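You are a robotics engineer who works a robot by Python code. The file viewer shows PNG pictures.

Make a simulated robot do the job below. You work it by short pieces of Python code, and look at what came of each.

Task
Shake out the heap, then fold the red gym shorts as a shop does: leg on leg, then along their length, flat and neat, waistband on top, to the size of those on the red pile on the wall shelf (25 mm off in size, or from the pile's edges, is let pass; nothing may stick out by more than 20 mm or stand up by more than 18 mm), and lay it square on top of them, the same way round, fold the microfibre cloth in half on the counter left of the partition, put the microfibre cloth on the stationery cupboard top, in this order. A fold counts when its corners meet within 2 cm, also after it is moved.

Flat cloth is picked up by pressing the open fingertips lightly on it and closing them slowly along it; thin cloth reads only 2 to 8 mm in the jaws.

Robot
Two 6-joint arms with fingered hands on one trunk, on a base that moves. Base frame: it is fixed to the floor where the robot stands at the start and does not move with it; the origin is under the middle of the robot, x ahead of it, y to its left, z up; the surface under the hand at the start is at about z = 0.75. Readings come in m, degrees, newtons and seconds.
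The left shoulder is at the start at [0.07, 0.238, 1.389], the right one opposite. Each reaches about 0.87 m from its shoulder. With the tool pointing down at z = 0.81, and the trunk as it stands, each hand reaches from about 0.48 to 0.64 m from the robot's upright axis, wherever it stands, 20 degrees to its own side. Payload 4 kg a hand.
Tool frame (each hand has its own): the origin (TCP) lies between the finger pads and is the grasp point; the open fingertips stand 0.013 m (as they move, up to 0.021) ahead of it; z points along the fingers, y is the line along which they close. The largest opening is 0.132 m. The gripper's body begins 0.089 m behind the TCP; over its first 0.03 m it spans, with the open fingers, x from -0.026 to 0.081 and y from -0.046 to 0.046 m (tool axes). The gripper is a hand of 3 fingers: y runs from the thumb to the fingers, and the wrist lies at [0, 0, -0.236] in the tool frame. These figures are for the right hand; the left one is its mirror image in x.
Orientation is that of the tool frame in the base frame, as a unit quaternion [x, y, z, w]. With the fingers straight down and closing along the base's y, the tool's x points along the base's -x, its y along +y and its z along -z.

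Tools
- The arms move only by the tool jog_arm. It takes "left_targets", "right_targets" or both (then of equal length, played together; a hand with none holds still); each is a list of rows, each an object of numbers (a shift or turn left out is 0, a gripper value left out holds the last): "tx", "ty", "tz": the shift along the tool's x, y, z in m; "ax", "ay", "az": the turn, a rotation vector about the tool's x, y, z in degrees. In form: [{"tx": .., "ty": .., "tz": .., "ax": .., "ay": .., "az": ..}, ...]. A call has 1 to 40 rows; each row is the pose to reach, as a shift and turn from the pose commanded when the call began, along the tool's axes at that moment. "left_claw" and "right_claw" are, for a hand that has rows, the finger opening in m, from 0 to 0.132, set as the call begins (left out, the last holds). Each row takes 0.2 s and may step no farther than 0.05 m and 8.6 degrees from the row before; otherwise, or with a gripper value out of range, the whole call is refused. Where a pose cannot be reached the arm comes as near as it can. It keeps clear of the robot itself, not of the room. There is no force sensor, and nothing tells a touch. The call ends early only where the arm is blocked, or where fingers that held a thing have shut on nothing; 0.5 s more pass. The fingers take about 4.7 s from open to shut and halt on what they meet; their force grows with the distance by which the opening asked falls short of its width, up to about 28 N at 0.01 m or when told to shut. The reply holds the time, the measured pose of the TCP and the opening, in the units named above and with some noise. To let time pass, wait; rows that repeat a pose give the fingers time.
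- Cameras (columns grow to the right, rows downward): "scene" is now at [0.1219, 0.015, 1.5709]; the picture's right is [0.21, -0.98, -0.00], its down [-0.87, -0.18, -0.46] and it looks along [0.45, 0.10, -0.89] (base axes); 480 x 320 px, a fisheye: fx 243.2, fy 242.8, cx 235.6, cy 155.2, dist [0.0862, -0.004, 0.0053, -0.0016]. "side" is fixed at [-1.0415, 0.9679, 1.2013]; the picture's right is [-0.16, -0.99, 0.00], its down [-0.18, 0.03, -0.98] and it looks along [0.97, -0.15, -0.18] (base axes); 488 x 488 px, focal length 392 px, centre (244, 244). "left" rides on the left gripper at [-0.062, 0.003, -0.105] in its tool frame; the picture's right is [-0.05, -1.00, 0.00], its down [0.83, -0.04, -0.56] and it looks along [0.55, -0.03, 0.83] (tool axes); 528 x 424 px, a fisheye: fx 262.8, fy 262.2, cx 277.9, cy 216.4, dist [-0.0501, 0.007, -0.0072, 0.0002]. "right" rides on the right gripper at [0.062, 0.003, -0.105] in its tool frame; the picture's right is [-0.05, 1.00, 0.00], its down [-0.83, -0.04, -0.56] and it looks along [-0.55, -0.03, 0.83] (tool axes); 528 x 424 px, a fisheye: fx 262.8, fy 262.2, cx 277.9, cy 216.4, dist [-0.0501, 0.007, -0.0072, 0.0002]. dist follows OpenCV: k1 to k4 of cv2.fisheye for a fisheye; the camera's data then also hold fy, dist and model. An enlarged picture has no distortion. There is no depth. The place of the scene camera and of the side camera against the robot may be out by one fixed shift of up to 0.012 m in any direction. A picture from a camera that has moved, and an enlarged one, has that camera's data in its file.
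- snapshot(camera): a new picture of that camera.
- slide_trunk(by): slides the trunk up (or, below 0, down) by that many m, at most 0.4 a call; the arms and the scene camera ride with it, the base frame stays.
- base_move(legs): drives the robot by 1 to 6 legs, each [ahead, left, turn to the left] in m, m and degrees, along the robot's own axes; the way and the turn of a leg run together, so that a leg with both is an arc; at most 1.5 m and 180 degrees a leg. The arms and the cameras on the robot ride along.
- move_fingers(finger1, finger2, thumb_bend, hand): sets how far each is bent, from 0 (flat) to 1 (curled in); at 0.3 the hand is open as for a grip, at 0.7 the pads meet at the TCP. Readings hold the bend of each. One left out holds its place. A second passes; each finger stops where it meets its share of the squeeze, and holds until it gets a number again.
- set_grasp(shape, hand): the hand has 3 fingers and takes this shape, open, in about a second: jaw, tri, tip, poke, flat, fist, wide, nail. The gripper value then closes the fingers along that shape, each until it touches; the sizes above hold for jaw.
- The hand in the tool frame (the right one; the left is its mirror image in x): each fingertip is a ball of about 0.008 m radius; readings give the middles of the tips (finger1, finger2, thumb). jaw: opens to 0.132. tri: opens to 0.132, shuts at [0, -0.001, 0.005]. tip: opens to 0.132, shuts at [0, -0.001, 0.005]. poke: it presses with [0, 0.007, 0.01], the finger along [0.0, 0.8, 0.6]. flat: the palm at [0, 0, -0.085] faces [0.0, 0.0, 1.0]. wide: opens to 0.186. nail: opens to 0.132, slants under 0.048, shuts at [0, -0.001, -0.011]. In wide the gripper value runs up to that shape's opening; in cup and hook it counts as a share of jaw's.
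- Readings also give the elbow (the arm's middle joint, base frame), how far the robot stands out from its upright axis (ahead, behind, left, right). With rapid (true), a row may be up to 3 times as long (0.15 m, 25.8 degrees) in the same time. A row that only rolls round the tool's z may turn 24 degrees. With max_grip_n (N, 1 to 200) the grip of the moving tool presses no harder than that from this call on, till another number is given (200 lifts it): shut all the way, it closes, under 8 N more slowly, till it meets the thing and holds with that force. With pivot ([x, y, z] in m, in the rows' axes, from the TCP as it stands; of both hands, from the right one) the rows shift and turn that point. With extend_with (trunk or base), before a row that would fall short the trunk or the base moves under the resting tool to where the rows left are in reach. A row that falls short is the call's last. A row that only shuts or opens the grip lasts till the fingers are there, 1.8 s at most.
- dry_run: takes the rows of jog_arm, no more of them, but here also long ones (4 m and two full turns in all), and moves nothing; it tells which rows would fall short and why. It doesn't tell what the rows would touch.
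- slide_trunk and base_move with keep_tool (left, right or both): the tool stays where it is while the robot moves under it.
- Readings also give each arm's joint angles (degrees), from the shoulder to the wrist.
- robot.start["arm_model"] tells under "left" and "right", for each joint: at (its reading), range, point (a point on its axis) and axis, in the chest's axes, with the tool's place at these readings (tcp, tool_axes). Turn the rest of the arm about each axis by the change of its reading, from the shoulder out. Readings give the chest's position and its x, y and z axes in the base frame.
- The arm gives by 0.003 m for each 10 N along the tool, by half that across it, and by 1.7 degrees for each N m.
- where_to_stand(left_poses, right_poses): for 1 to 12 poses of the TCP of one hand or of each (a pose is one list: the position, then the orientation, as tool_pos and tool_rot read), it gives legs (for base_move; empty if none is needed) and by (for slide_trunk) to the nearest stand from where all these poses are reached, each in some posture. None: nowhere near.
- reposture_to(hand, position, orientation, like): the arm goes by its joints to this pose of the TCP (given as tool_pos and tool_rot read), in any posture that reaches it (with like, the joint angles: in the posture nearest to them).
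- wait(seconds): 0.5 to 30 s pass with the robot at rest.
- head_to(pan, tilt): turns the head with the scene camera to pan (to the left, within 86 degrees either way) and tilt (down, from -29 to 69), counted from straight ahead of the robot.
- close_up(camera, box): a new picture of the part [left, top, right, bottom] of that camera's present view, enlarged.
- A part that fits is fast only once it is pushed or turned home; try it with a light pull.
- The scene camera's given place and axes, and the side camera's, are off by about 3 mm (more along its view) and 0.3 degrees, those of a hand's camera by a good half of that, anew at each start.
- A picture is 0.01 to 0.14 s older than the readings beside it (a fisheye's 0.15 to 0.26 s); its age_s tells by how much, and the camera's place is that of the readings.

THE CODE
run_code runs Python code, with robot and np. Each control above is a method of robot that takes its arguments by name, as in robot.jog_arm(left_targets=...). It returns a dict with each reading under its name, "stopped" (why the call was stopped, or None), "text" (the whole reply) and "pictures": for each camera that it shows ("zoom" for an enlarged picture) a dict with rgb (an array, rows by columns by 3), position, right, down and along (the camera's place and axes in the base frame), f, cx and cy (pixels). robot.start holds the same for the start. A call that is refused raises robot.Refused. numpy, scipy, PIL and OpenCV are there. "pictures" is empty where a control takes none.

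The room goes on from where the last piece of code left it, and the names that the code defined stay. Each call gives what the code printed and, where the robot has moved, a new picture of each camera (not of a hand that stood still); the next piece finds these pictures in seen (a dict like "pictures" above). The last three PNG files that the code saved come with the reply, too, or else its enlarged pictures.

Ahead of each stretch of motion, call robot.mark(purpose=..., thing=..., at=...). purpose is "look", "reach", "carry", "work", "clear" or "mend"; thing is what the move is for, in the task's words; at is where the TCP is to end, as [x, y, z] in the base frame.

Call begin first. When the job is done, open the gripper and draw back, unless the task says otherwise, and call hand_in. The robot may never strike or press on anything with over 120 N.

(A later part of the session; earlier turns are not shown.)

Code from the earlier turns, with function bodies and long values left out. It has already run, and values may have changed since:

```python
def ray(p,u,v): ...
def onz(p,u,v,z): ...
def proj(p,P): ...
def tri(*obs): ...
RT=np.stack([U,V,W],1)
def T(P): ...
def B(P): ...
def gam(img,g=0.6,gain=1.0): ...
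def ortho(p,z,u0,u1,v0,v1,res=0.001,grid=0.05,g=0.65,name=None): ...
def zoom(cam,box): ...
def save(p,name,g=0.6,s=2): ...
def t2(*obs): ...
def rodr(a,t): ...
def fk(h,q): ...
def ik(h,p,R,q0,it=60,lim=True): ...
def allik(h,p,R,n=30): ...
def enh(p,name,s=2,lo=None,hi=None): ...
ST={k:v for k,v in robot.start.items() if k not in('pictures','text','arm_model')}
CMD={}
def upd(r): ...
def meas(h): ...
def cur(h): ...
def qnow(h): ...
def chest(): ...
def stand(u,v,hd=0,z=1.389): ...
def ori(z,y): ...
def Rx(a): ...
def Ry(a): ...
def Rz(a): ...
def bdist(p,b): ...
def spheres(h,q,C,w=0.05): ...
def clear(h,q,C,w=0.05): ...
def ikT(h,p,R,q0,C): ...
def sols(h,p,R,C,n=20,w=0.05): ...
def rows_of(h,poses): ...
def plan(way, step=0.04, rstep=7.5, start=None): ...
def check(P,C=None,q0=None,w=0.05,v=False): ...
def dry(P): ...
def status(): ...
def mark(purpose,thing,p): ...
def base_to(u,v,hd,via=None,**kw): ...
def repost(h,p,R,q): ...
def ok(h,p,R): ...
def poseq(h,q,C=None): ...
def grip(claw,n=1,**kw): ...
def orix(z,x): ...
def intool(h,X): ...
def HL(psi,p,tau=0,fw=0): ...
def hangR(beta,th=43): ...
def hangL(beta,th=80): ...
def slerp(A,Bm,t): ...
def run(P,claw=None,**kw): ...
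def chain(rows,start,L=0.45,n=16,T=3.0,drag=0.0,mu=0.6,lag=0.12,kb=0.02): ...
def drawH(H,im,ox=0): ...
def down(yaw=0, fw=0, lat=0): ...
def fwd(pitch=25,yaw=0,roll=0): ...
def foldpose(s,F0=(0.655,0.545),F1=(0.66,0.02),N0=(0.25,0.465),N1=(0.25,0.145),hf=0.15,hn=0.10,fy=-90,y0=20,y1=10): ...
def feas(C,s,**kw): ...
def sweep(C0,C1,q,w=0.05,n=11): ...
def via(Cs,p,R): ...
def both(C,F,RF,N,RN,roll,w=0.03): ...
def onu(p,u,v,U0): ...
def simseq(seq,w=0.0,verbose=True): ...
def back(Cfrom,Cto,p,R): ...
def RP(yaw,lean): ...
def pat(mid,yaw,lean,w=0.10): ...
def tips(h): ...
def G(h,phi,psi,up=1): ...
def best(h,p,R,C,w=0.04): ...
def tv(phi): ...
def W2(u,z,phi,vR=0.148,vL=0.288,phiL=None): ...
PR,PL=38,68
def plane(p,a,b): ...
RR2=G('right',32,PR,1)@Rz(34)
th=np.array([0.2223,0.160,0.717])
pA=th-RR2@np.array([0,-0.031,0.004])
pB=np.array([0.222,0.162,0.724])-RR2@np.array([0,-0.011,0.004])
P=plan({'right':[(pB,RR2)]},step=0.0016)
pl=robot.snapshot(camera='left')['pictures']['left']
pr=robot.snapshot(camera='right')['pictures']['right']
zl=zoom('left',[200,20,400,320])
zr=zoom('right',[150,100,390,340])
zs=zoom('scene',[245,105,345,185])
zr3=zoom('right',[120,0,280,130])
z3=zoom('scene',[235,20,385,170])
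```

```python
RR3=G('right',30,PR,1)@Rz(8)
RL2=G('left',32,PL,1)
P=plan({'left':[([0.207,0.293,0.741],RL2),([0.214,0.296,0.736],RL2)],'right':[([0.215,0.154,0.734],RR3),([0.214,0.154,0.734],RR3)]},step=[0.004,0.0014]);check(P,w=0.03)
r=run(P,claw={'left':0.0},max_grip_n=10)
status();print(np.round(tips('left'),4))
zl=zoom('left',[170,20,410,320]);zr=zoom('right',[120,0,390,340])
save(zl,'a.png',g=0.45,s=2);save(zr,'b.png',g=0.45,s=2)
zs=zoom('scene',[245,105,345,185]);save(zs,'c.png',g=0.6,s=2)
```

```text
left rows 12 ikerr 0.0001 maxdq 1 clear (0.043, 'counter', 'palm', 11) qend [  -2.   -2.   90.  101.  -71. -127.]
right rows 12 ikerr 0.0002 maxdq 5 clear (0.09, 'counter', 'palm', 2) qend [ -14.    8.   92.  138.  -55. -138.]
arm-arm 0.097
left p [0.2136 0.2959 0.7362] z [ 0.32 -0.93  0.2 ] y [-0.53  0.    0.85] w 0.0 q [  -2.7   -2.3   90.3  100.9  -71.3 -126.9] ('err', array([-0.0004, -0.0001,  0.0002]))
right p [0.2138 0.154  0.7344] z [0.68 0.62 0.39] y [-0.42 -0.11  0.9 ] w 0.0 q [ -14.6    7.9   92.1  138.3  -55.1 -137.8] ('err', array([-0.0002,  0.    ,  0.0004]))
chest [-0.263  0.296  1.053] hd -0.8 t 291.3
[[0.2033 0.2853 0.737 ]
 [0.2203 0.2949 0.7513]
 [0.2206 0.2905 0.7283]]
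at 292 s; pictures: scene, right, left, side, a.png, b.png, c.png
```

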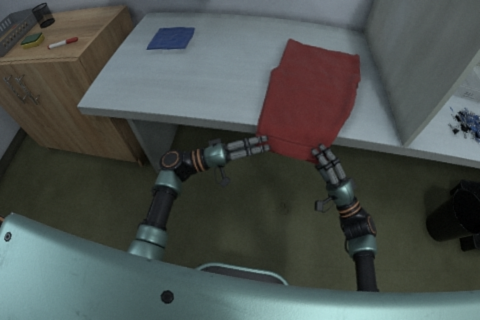

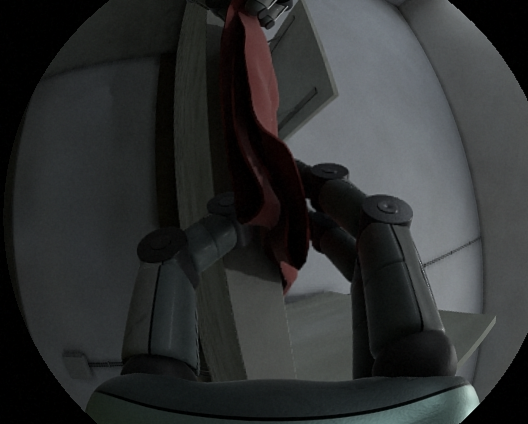

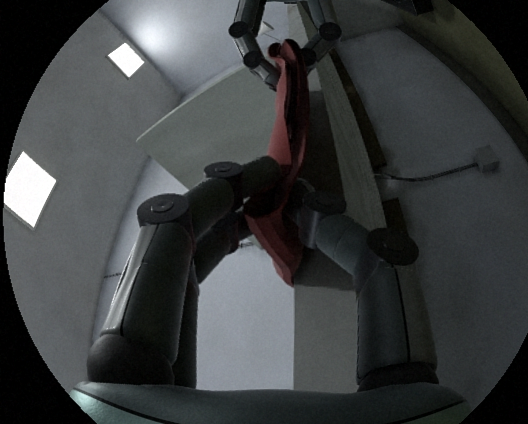

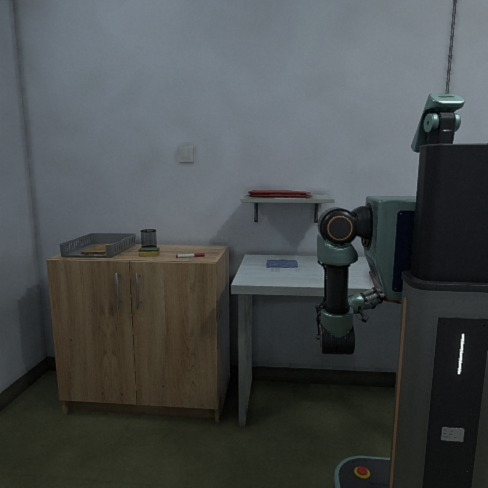

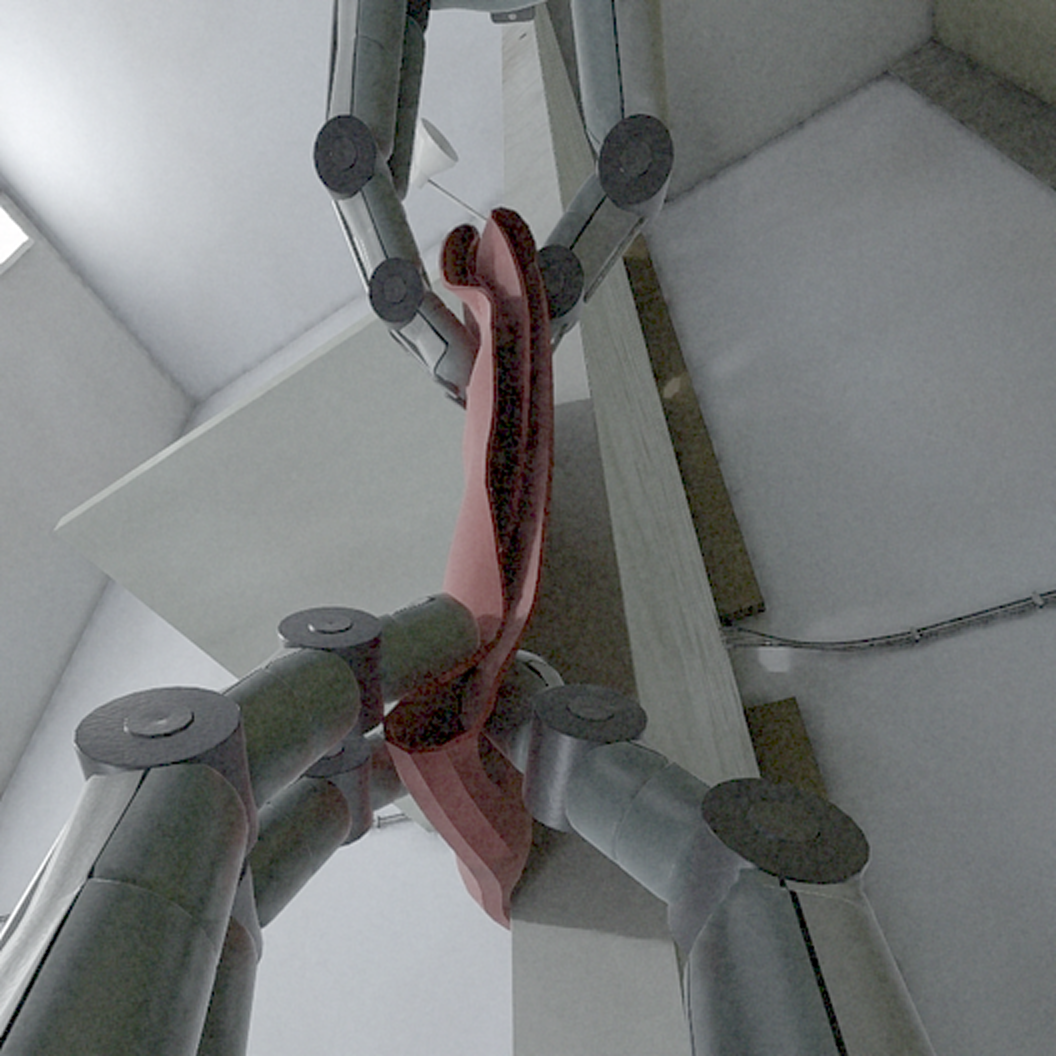

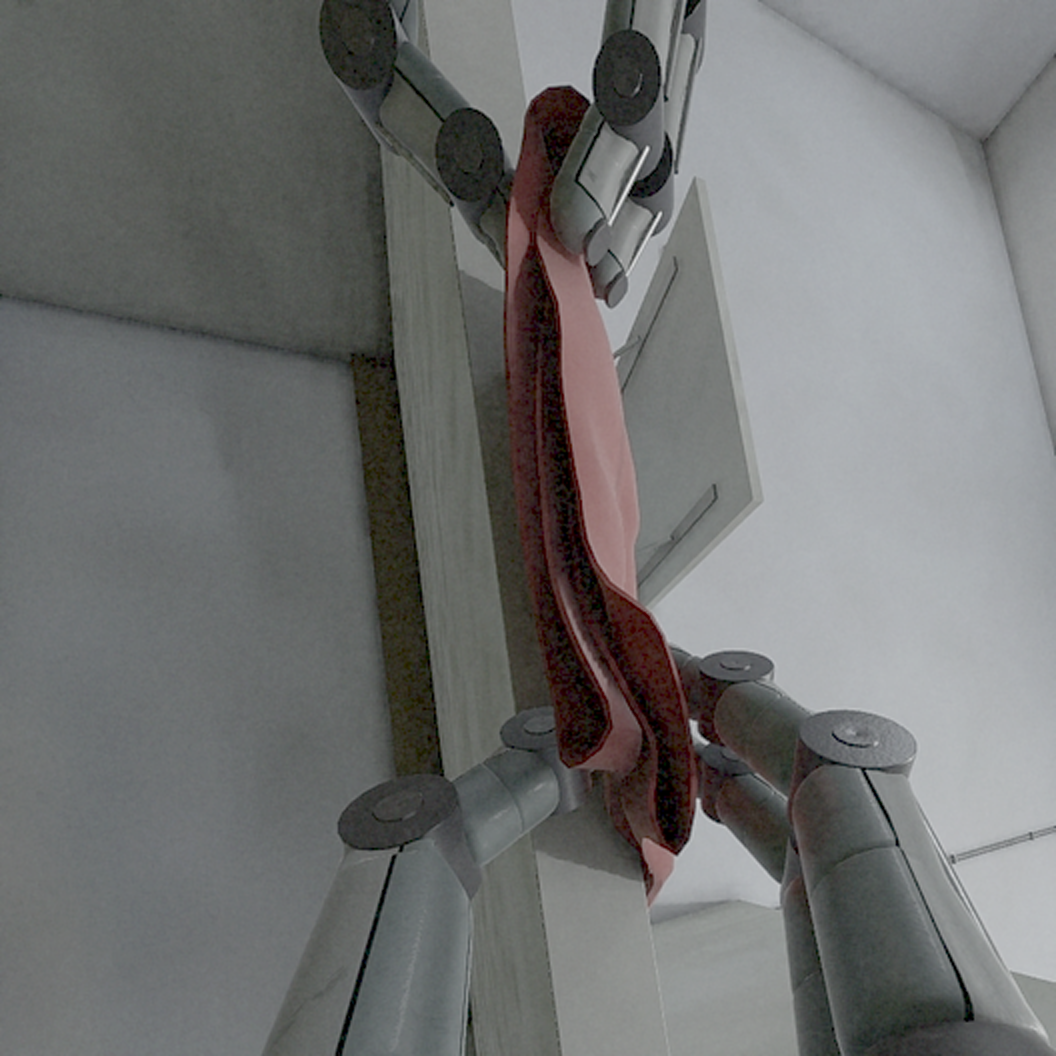

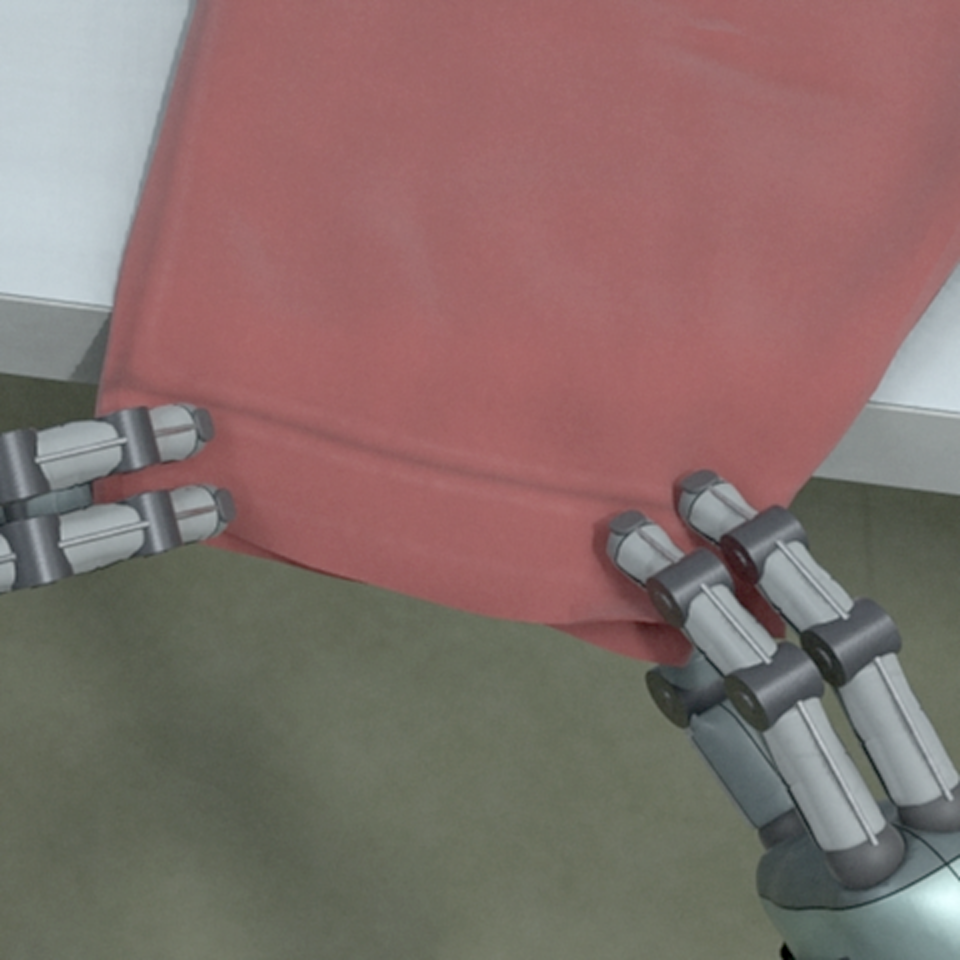

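```python
zl=zoom('left',[250,15,330,95]);zr=zoom('right',[220,170,330,290])
save(zl,'a.png',g=0.45,s=2);save(zr,'b.png',g=0.45,s=2)
zs=zoom('scene',[300,135,340,175]);save(zs,'c.png',g=0.6,s=2)
```

```text
at 293 s; pictures: a.png, b.png, c.png
```

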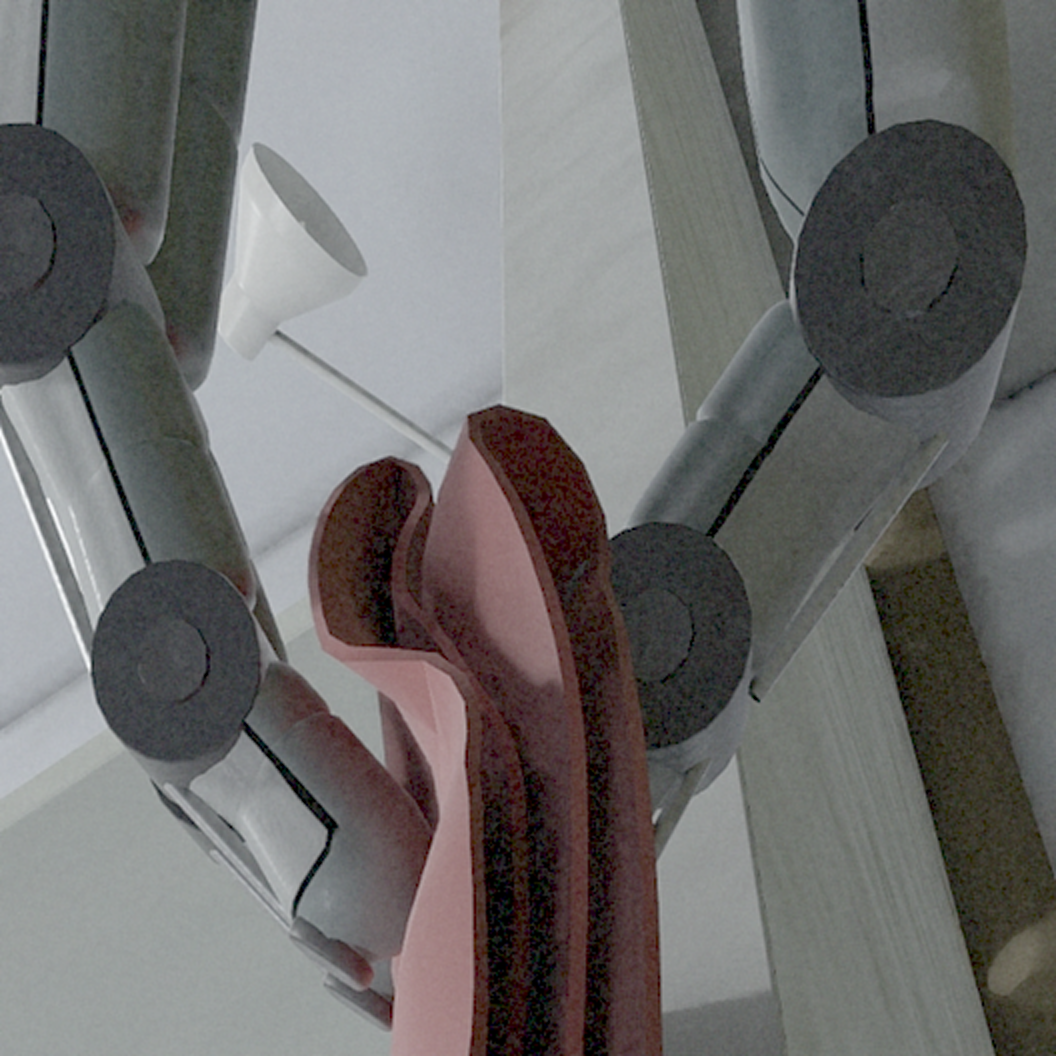

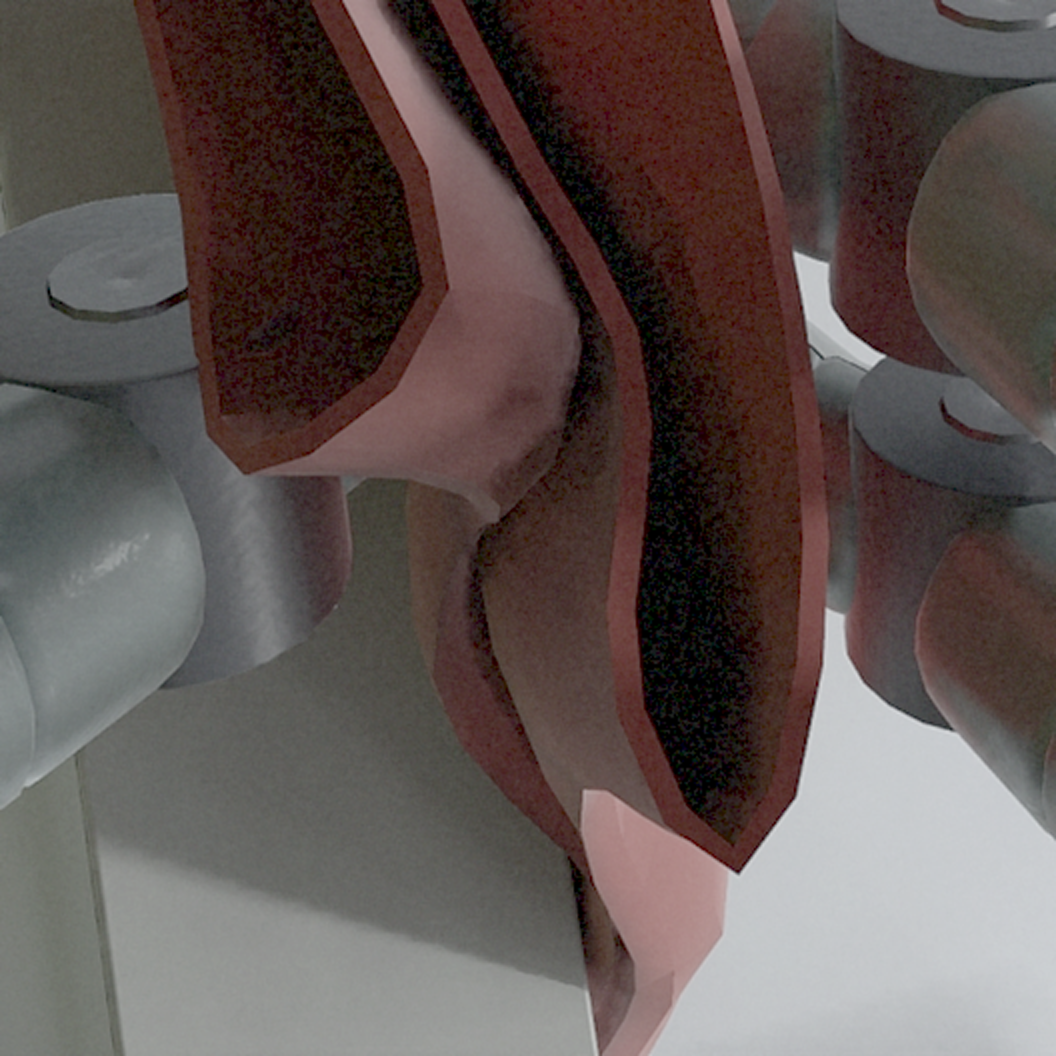

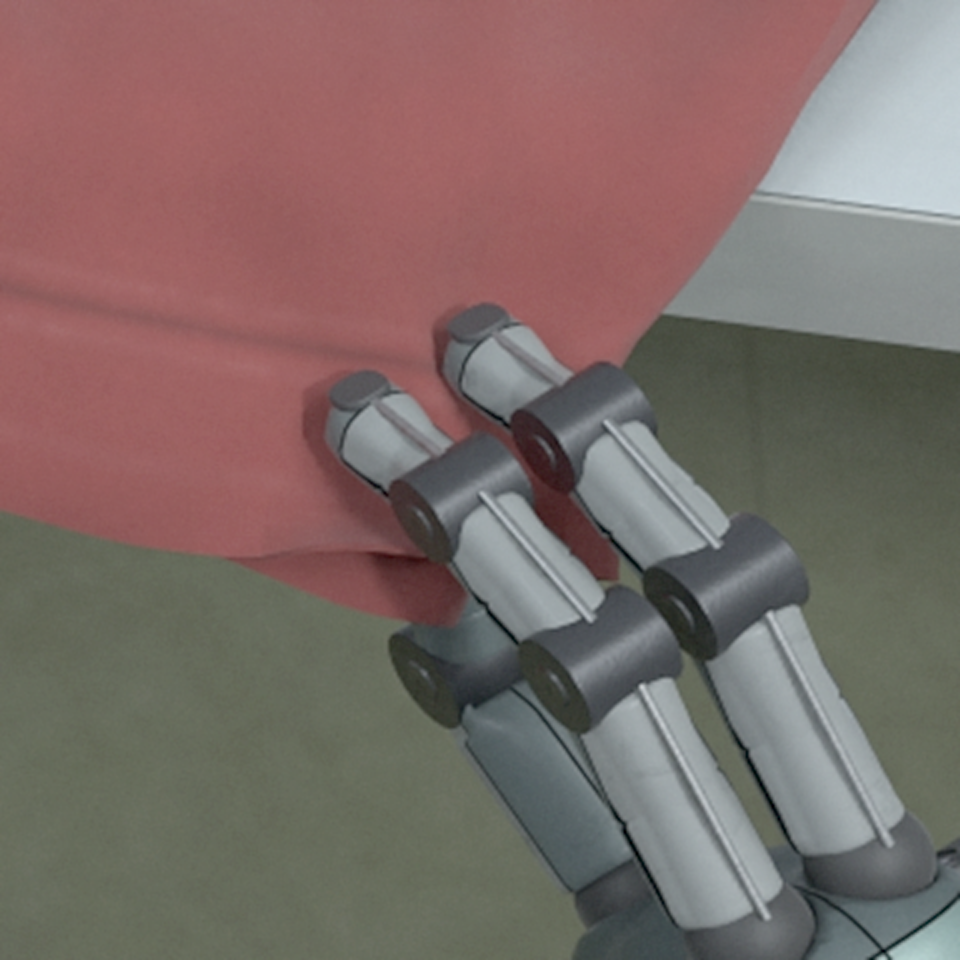

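```python
a,ra=t2((zr,738/2,872/2),(zs,619/2,580/2),(zl,410/2,462/2));b,rb=t2((zr,245/2,473/2),(zs,460/2,625/2),(zl,545/2,418/2))
print(a,ra,b,rb,a-b,np.linalg.norm(a-b))
```

```text
[0.1943 0.1224 0.7297] [0.0013, 0.0008, 0.0015] [0.1928 0.143  0.7116] [0.0014, 0.0008, 0.001] [ 0.0015 -0.0206  0.0181] 0.02742357110456137
at 293 s; pictures: none, as the robot has not moved
```

```python
vR,vL=0.154,0.297
def W2(u,z,phi,phiL=None,du=0.004,dv=0):
    return {'left':([u-du,vL+dv,z],G('left',phi if phiL is None else phiL,PL,1)),'right':([u+du,vR+dv,z],G('right',phi,PR,1)@Rz(6))}
c0=chest()[0];bu,bv=c0[0],c0[1]
s1,s2=W2(0.19,0.757,8),W2(0.125,0.768,-18,-30)
seq=[('arm',s1),('arm',s2),('base',(bu,bv,-0.8,0.20)),('arm',W2(0.118,0.968,-30,-55)),('base',(bu+0.21,bv,-0.8,0)),('arm',W2(0.39,0.91,-78,-110)),('arm',W2(0.46,0.80,-112,-135))]
C,q,pose=simseq(seq,w=0.0)
P=plan({h:[s1[h],s2[h]] for h in s1},step=0.015,rstep=6);dry(P)
```

```text
left rows 4 ikerr 0.0000 maxdq 9 clear (0.053, 'counter', 'palm', 0) qend [-10.  -3. 107.  87. -68. -91.]
right rows 4 ikerr 0.0001 maxdq 13 clear (0.097, 'counter', 'palm', 0) qend [-25.  13. 116. 112. -34. -98.]
arm-arm 0.119
left rows 6 ikerr 0.0000 maxdq 9 clear (0.095, 'counter', 'palm', 0) qend [-18.  -5. 127.  69. -78. -40.]
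right rows 6 ikerr 0.0000 maxdq 13 clear (0.134, 'counter', 'palm', 0) qend [-37.  28. 139.  63. -29. -25.]
arm-arm 0.121
left (0.144, 'counter', 'palm', np.float64(0.0))
right (0.186, 'counter', 'palm', np.float64(0.0))
after base {'left': array([0.121, 0.297, 0.969]), 'right': array([0.129, 0.154, 0.969])}
left rows 4 ikerr 0.0000 maxdq 8 clear (0.264, 'counter', 'palm', 0) qend [-13.  -5. 128.  64. -88. -10.]
right rows 4 ikerr 0.0000 maxdq 8 clear (0.234, 'part', 'palm', 3) qend [-34.  34. 144.  51. -39.   1.]
arm-arm 0.121
left (0.186, 'shelf', 'palm', np.float64(1.0))
right (0.073, 'part', 'wrist', np.float64(1.0))
after base {'left': array([0.324, 0.297, 0.968]), 'right': array([0.332, 0.154, 0.968])}
left rows 8 ikerr 0.0000 maxdq 7 clear (0.068, 'shelf', 'wrist', 7) qend [  10.   -2.   94.   69. -102.   33.]
right rows 8 ikerr 0.0001 maxdq 10 clear (0.036, 'part', 'wrist', 4) qend [   6.   12.  117.   52. -103.   23.]
arm-arm 0.120
left rows 7 ikerr 0.0001 maxdq 22 clear (0.037, 'counter', 'palm', 6) qend [ 41.  -1.  21.  69. -95.  17.]
right rows 7 ikerr 0.0001 maxdq 14 clear (0.036, 'part', 'wrist', 0) qend [  35.    4.   53.   43. -108.   16.]
arm-arm 0.120
every row is in reach
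left fingertips at the last pose, as now bent (base frame): [[0.184, 0.248, 0.778], [0.206, 0.253, 0.769], [0.186, 0.253, 0.759]]
right fingertips at the last pose, as now bent (base frame): [[0.166, 0.129, 0.776], [0.174, 0.108, 0.77], [0.163, 0.121, 0.757]]
at 293 s; pictures: scene, side
```

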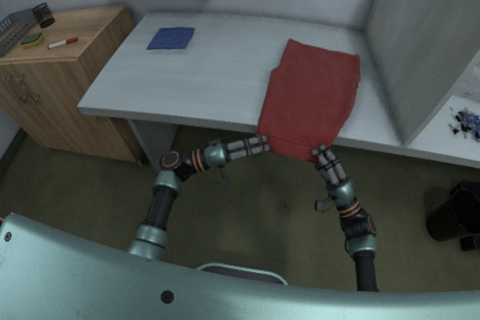

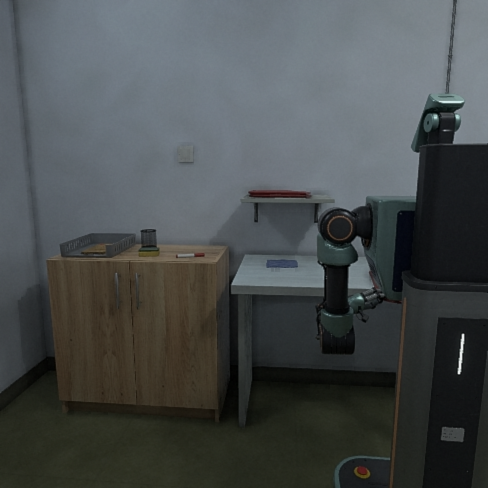

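```python
s1,s2=W2(0.20,0.757,8),W2(0.175,0.785,-22,-35)
P=plan({h:[s1[h],s2[h]] for h in s1},step=0.015,rstep=6);check(P,w=0)
mark('work','red gym shorts: fold along their length',[0.175,0.225,0.985])
r=run(P)
if not r['stopped']:
    r=upd(robot.slide_trunk(by=0.19));CMD.clear();print(r['stopped'])
status()
z3=zoom('scene',[225,50,375,200]);save(z3,'a.png',g=0.6,s=2)
z2=zoom('side',[340,200,430,320]);save(z2,'b.png',g=0.6,s=2)
ortho(z3,0.762,0.15,0.65,-0.06,0.40,res=0.0006,name='c.png')
```

```text
left rows 12 ikerr 0.0000 maxdq 9 clear (0.05, 'counter', 'palm', 0) qend [ -7.  -4. 121.  67. -80. -29.]
right rows 12 ikerr 0.0001 maxdq 14 clear (0.095, 'counter', 'palm', 0) qend [-23.  24. 137.  56. -43. -12.]
arm-arm 0.119
None
left p [0.1705 0.2974 0.9746] z [ 0.31 -0.93 -0.22] y [ 0.57 -0.    0.82] w 0.0 q [ -7.6  -4.1 122.2  67.  -80.1 -29.4] 
right p [0.1782 0.154  0.9736] z [ 0.73  0.61 -0.29] y [ 0.43 -0.08  0.9 ] w 0.0 q [-24.3  24.8 137.3  55.7 -42.  -11.9] 
chest [-0.262  0.296  1.243] hd -0.8 t 299.1
at 299 s; pictures: scene, right, left, side, a.png, b.png, c.png
```

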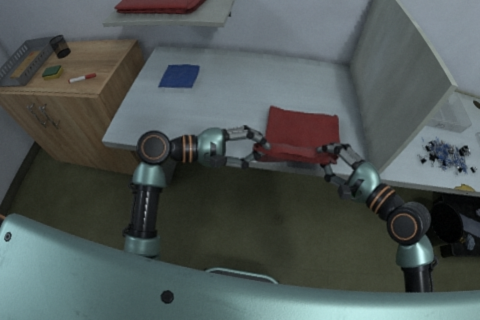

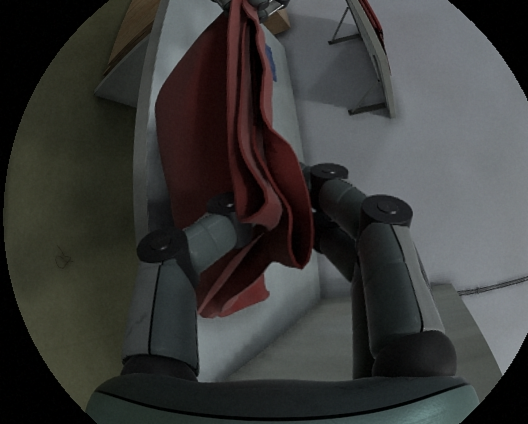

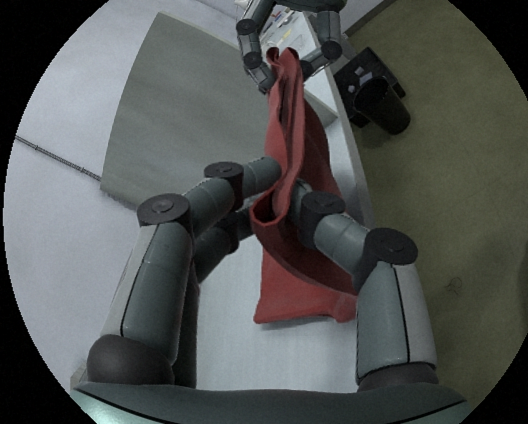

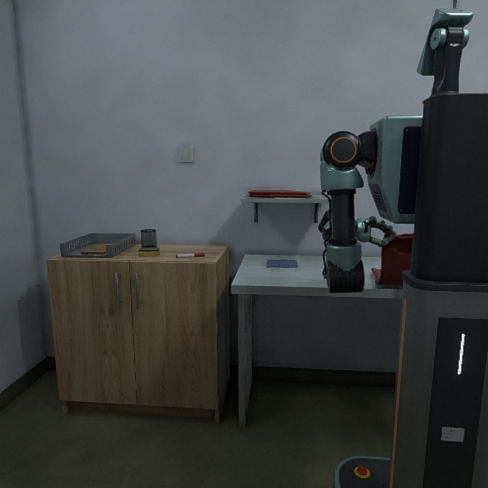

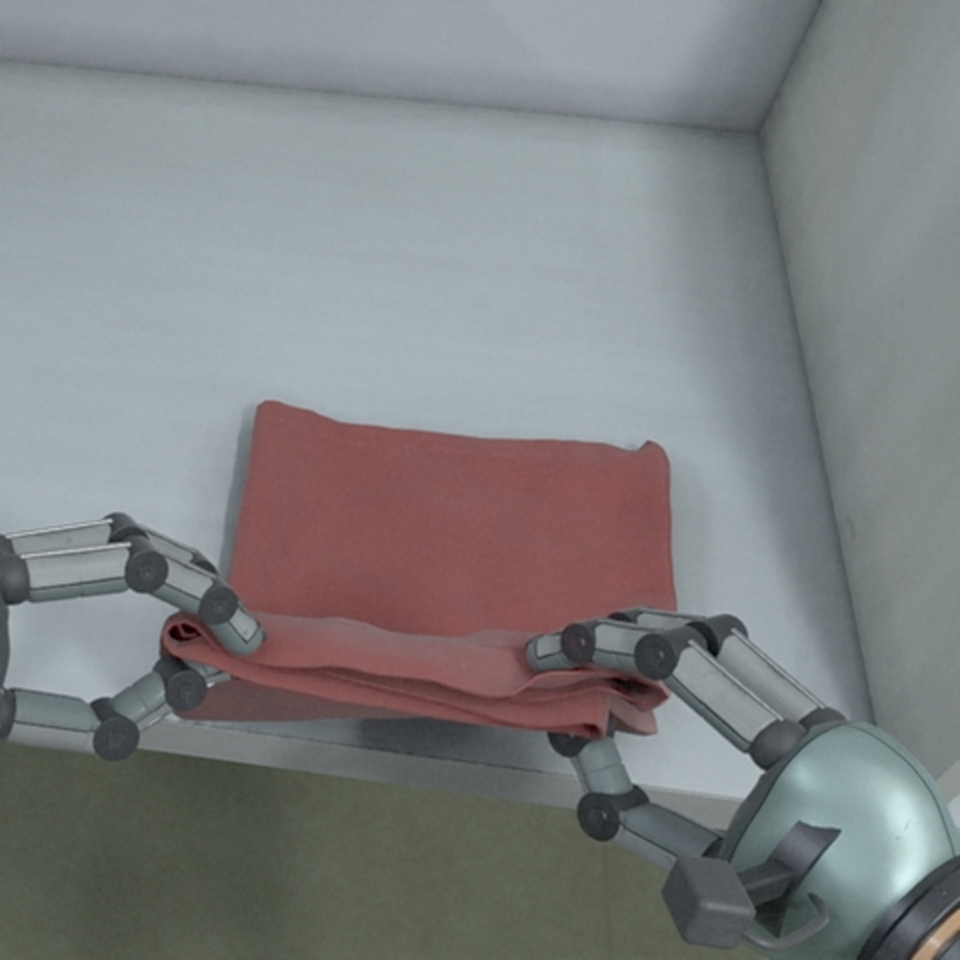

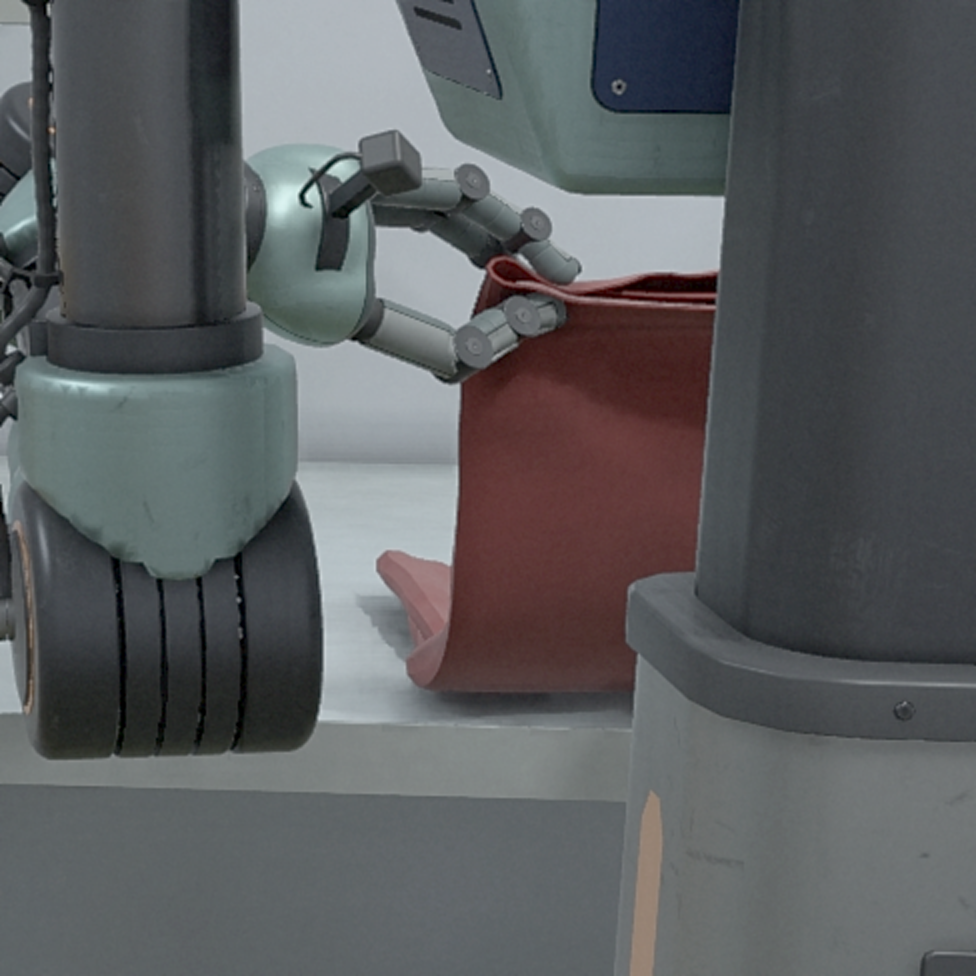

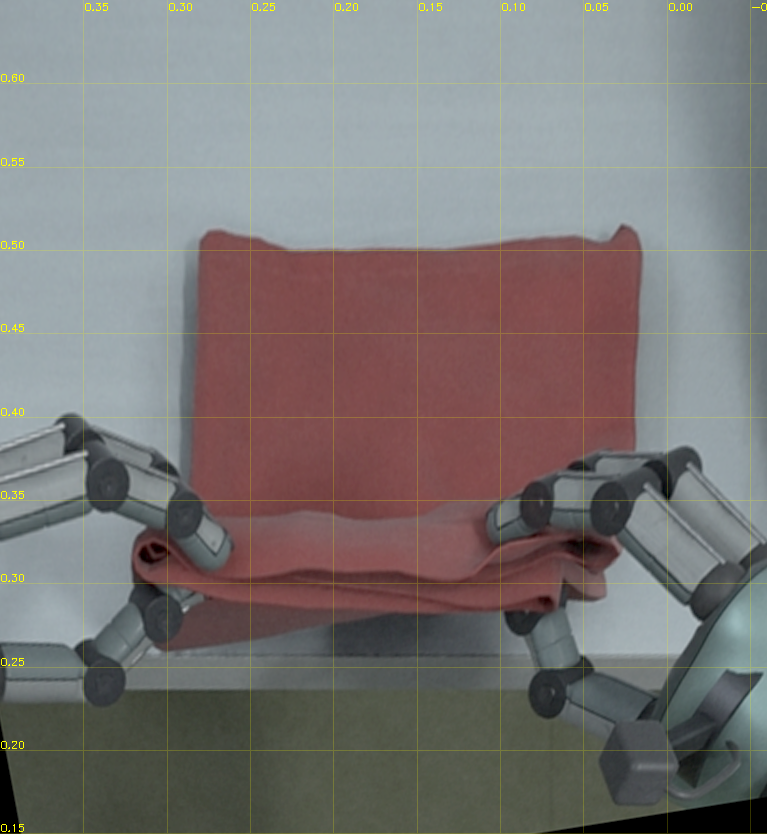

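```python
s3=W2(0.135,0.978,-22,-50,du=0.002)
P=plan({h:[s3[h]] for h in s3},step=0.008,rstep=6);check(P,w=0)
r=run(P);status()
z3=zoom('scene',[225,70,375,200])
z2=zoom('side',[340,200,430,320]);save(z2,'b.png',g=0.6,s=2)
ortho(z3,0.762,0.15,0.65,-0.06,0.40,res=0.0006,name='c.png')
save(robot.snapshot(camera='left')['pictures']['left'],'a.png')
```

```text
left rows 6 ikerr 0.0002 maxdq 3 clear (0.245, 'counter', 'palm', 0) qend [-10.  -5. 128.  64. -88. -12.]
right rows 6 ikerr 0.0001 maxdq 2 clear (0.203, 'part', 'palm', 0) qend [-33.  32. 143.  54. -34.  -7.]
arm-arm 0.121
left p [0.1331 0.2966 0.9789] z [ 0.24 -0.93 -0.28] y [0.77 0.   0.64] w 0.0 q [-10.   -5.1 128.3  64.2 -87.8 -11.9] ('err', array([ 0.0001, -0.0004,  0.0009]))
right p [0.1373 0.1542 0.9798] z [ 0.73  0.62 -0.29] y [ 0.43 -0.09  0.9 ] w 0.0 q [-33.9  33.2 143.3  53.2 -32.9  -5.9] ('err', array([0.0003, 0.0002, 0.0018]))
chest [-0.263  0.296  1.243] hd -0.8 t 300.9
at 301 s; pictures: scene, right, left, side, b.png, c.png, a.png
```

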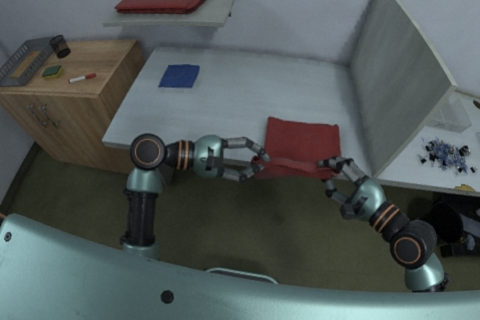

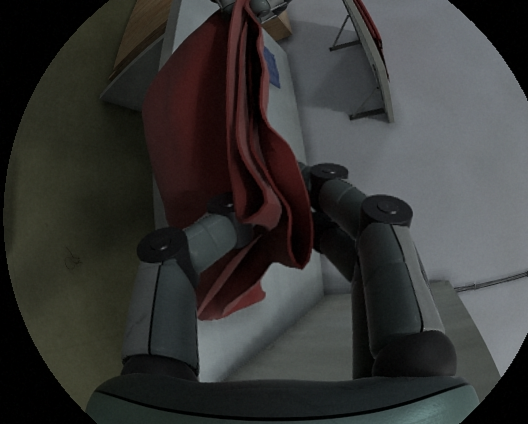

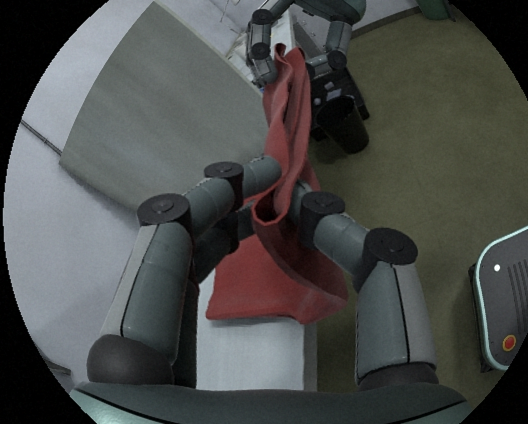

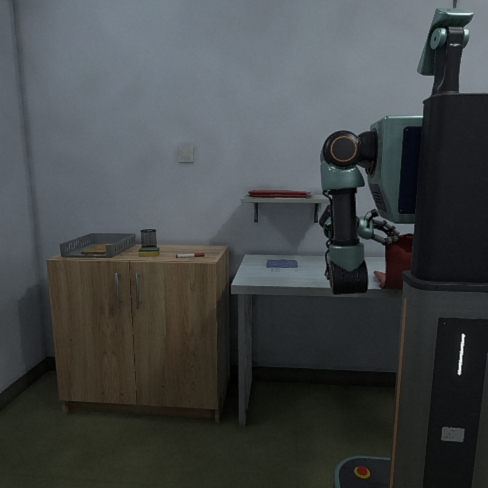

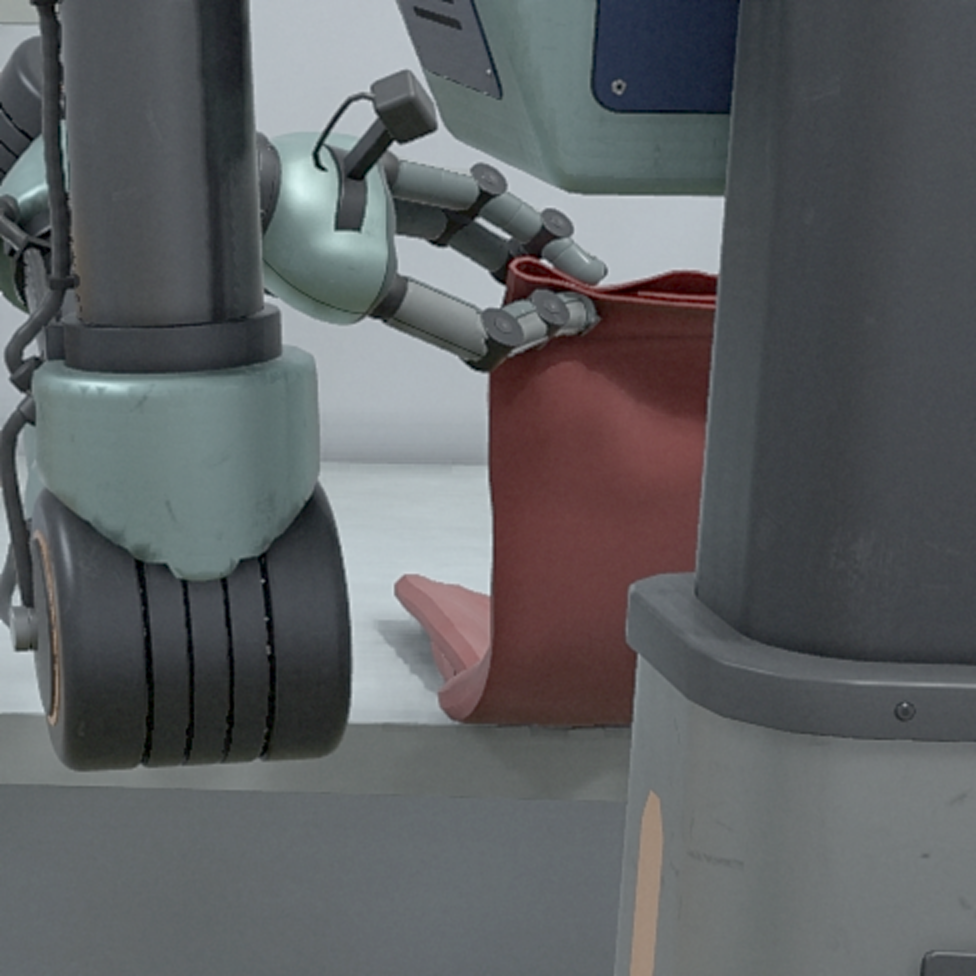

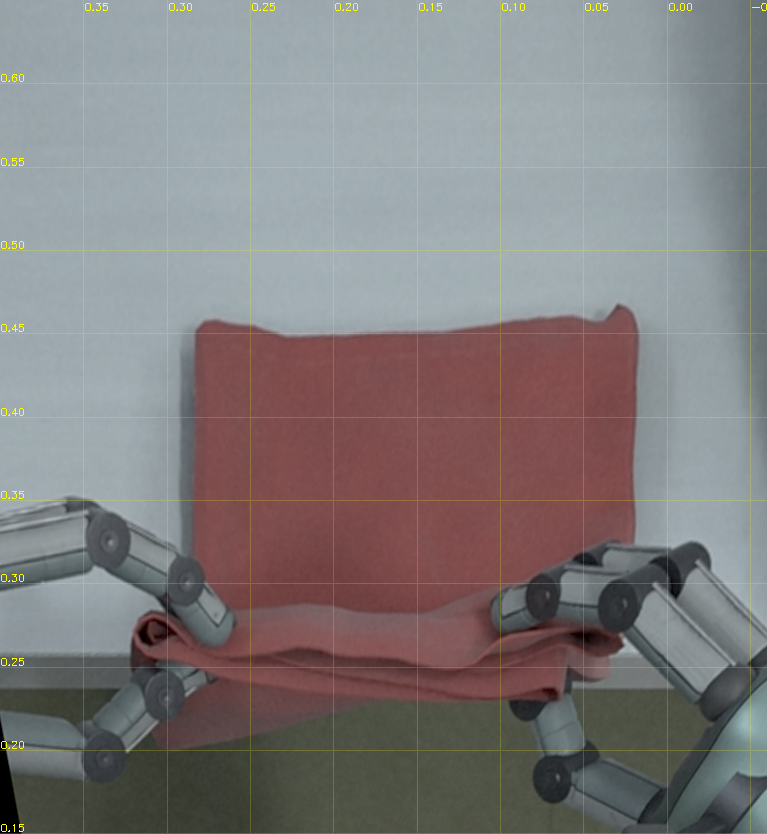

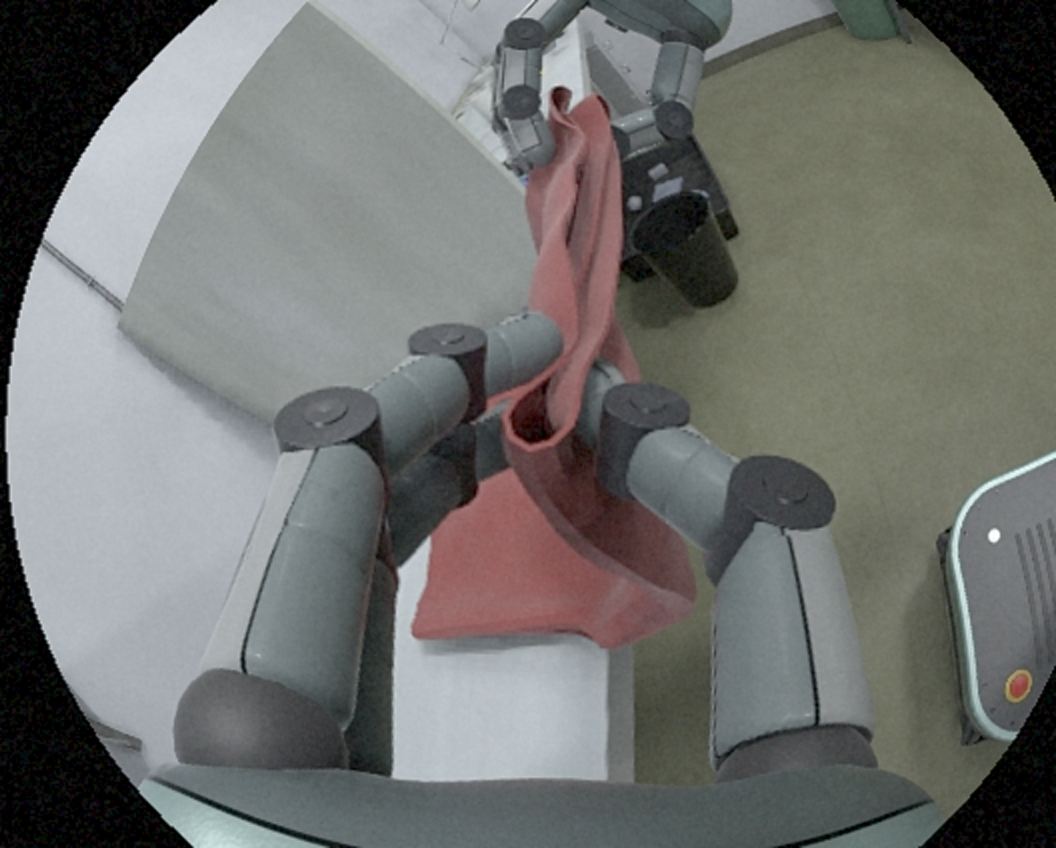

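```python
c0=chest()[0];bu,bv=c0[0],c0[1]
s4=W2(0.275,0.928,-52,-88,du=0.0)
seq=[('base',(bu+0.125,bv,-0.8,0)),('arm',s4),('base',(bu+0.225,bv,-0.8,0)),('arm',W2(0.425,0.875,-85,-112,du=0)),('arm',W2(0.478,0.80,-112,-128,du=0))]
C,q,pose=simseq(seq,w=0.0)
print(ST['robot x, y, heading'],T(np.array(list(ST['robot x, y, heading'][:2])+[0])))
```

```text
left (0.225, 'counter', 'palm', np.float64(1.0))
right (0.141, 'part', 'wrist', np.float64(1.0))
after base {'left': array([0.258, 0.297, 0.978]), 'right': array([0.262, 0.154, 0.979])}
left rows 6 ikerr 0.0000 maxdq 6 clear (0.188, 'counter', 'palm', 5) qend [  1.  -3. 111.  66. -98.  19.]
right rows 6 ikerr 0.0000 maxdq 7 clear (0.08, 'part', 'wrist', 5) qend [-15.  23. 136.  53. -73.  13.]
arm-arm 0.120
left (0.099, 'shelf', 'wrist', np.float64(1.0))
right (0.036, 'part', 'wrist', np.float64(1.0))
after base {'left': array([0.375, 0.297, 0.928]), 'right': array([0.375, 0.154, 0.928])}
left rows 5 ikerr 0.0000 maxdq 6 clear (0.065, 'shelf', 'wrist', 3) qend [  14.   -2.   84.   69. -100.   29.]
right rows 5 ikerr 0.0000 maxdq 9 clear (0.034, 'part', 'fore', 1) qend [  11.   10.  107.   50. -106.   22.]
arm-arm 0.120
left rows 5 ikerr 0.0001 maxdq 15 clear (0.042, 'counter', 'palm', 4) qend [ 36.  -1.  35.  69. -96.  18.]
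right rows 5 ikerr 0.0001 maxdq 14 clear (0.036, 'part', 'wrist', 0) qend [  35.    5.   56.   43. -110.   18.]
arm-arm 0.120
[-0.1806, 0.3549, -14.9] [-0.2634  0.2986  0.    ]
at 301 s; pictures: none, as the robot has not moved
```

```python
mark('work','red gym shorts: fold along their length',[0.478,0.225,0.80])
r=upd(robot.base_move(legs=[[0.125,0,0]]));CMD.clear();print(r['stopped'])
P=plan({h:[s4[h]] for h in s4},step=0.015,rstep=7.5);check(P,w=0)
r=run(P);status()
z3=zoom('scene',[225,90,375,240]);save(z3,'b.png',g=0.6,s=2)
save(robot.snapshot(camera='left')['pictures']['left'],'a.png')
save(robot.snapshot(camera='right')['pictures']['right'],'c.png')
```

```text
None
left rows 6 ikerr 0.0000 maxdq 6 clear (0.188, 'counter', 'palm', 5) qend [  1.  -3. 111.  67. -98.  19.]
right rows 6 ikerr 0.0000 maxdq 7 clear (0.08, 'part', 'wrist', 5) qend [-14.  23. 136.  52. -74.  13.]
arm-arm 0.120
left p [0.2756 0.2967 0.9277] z [ 0.02 -0.93 -0.37] y [1.   0.   0.03] w 0.0 q [  0.8  -2.8 111.6  66.5 -97.7  19.1] ('err', array([ 0.0006, -0.0003, -0.0003]))
right p [0.2757 0.1542 0.9276] z [ 0.48  0.62 -0.62] y [ 0.83 -0.08  0.56] w 0.0 q [-14.8  23.5 136.6  52.6 -73.5  13.6] ('err', array([ 0.0007,  0.0002, -0.0004]))
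chest [-0.138  0.294  1.243] hd -0.7 t 304.7
at 305 s; pictures: scene, right, left, side, b.png, a.png, c.png
```

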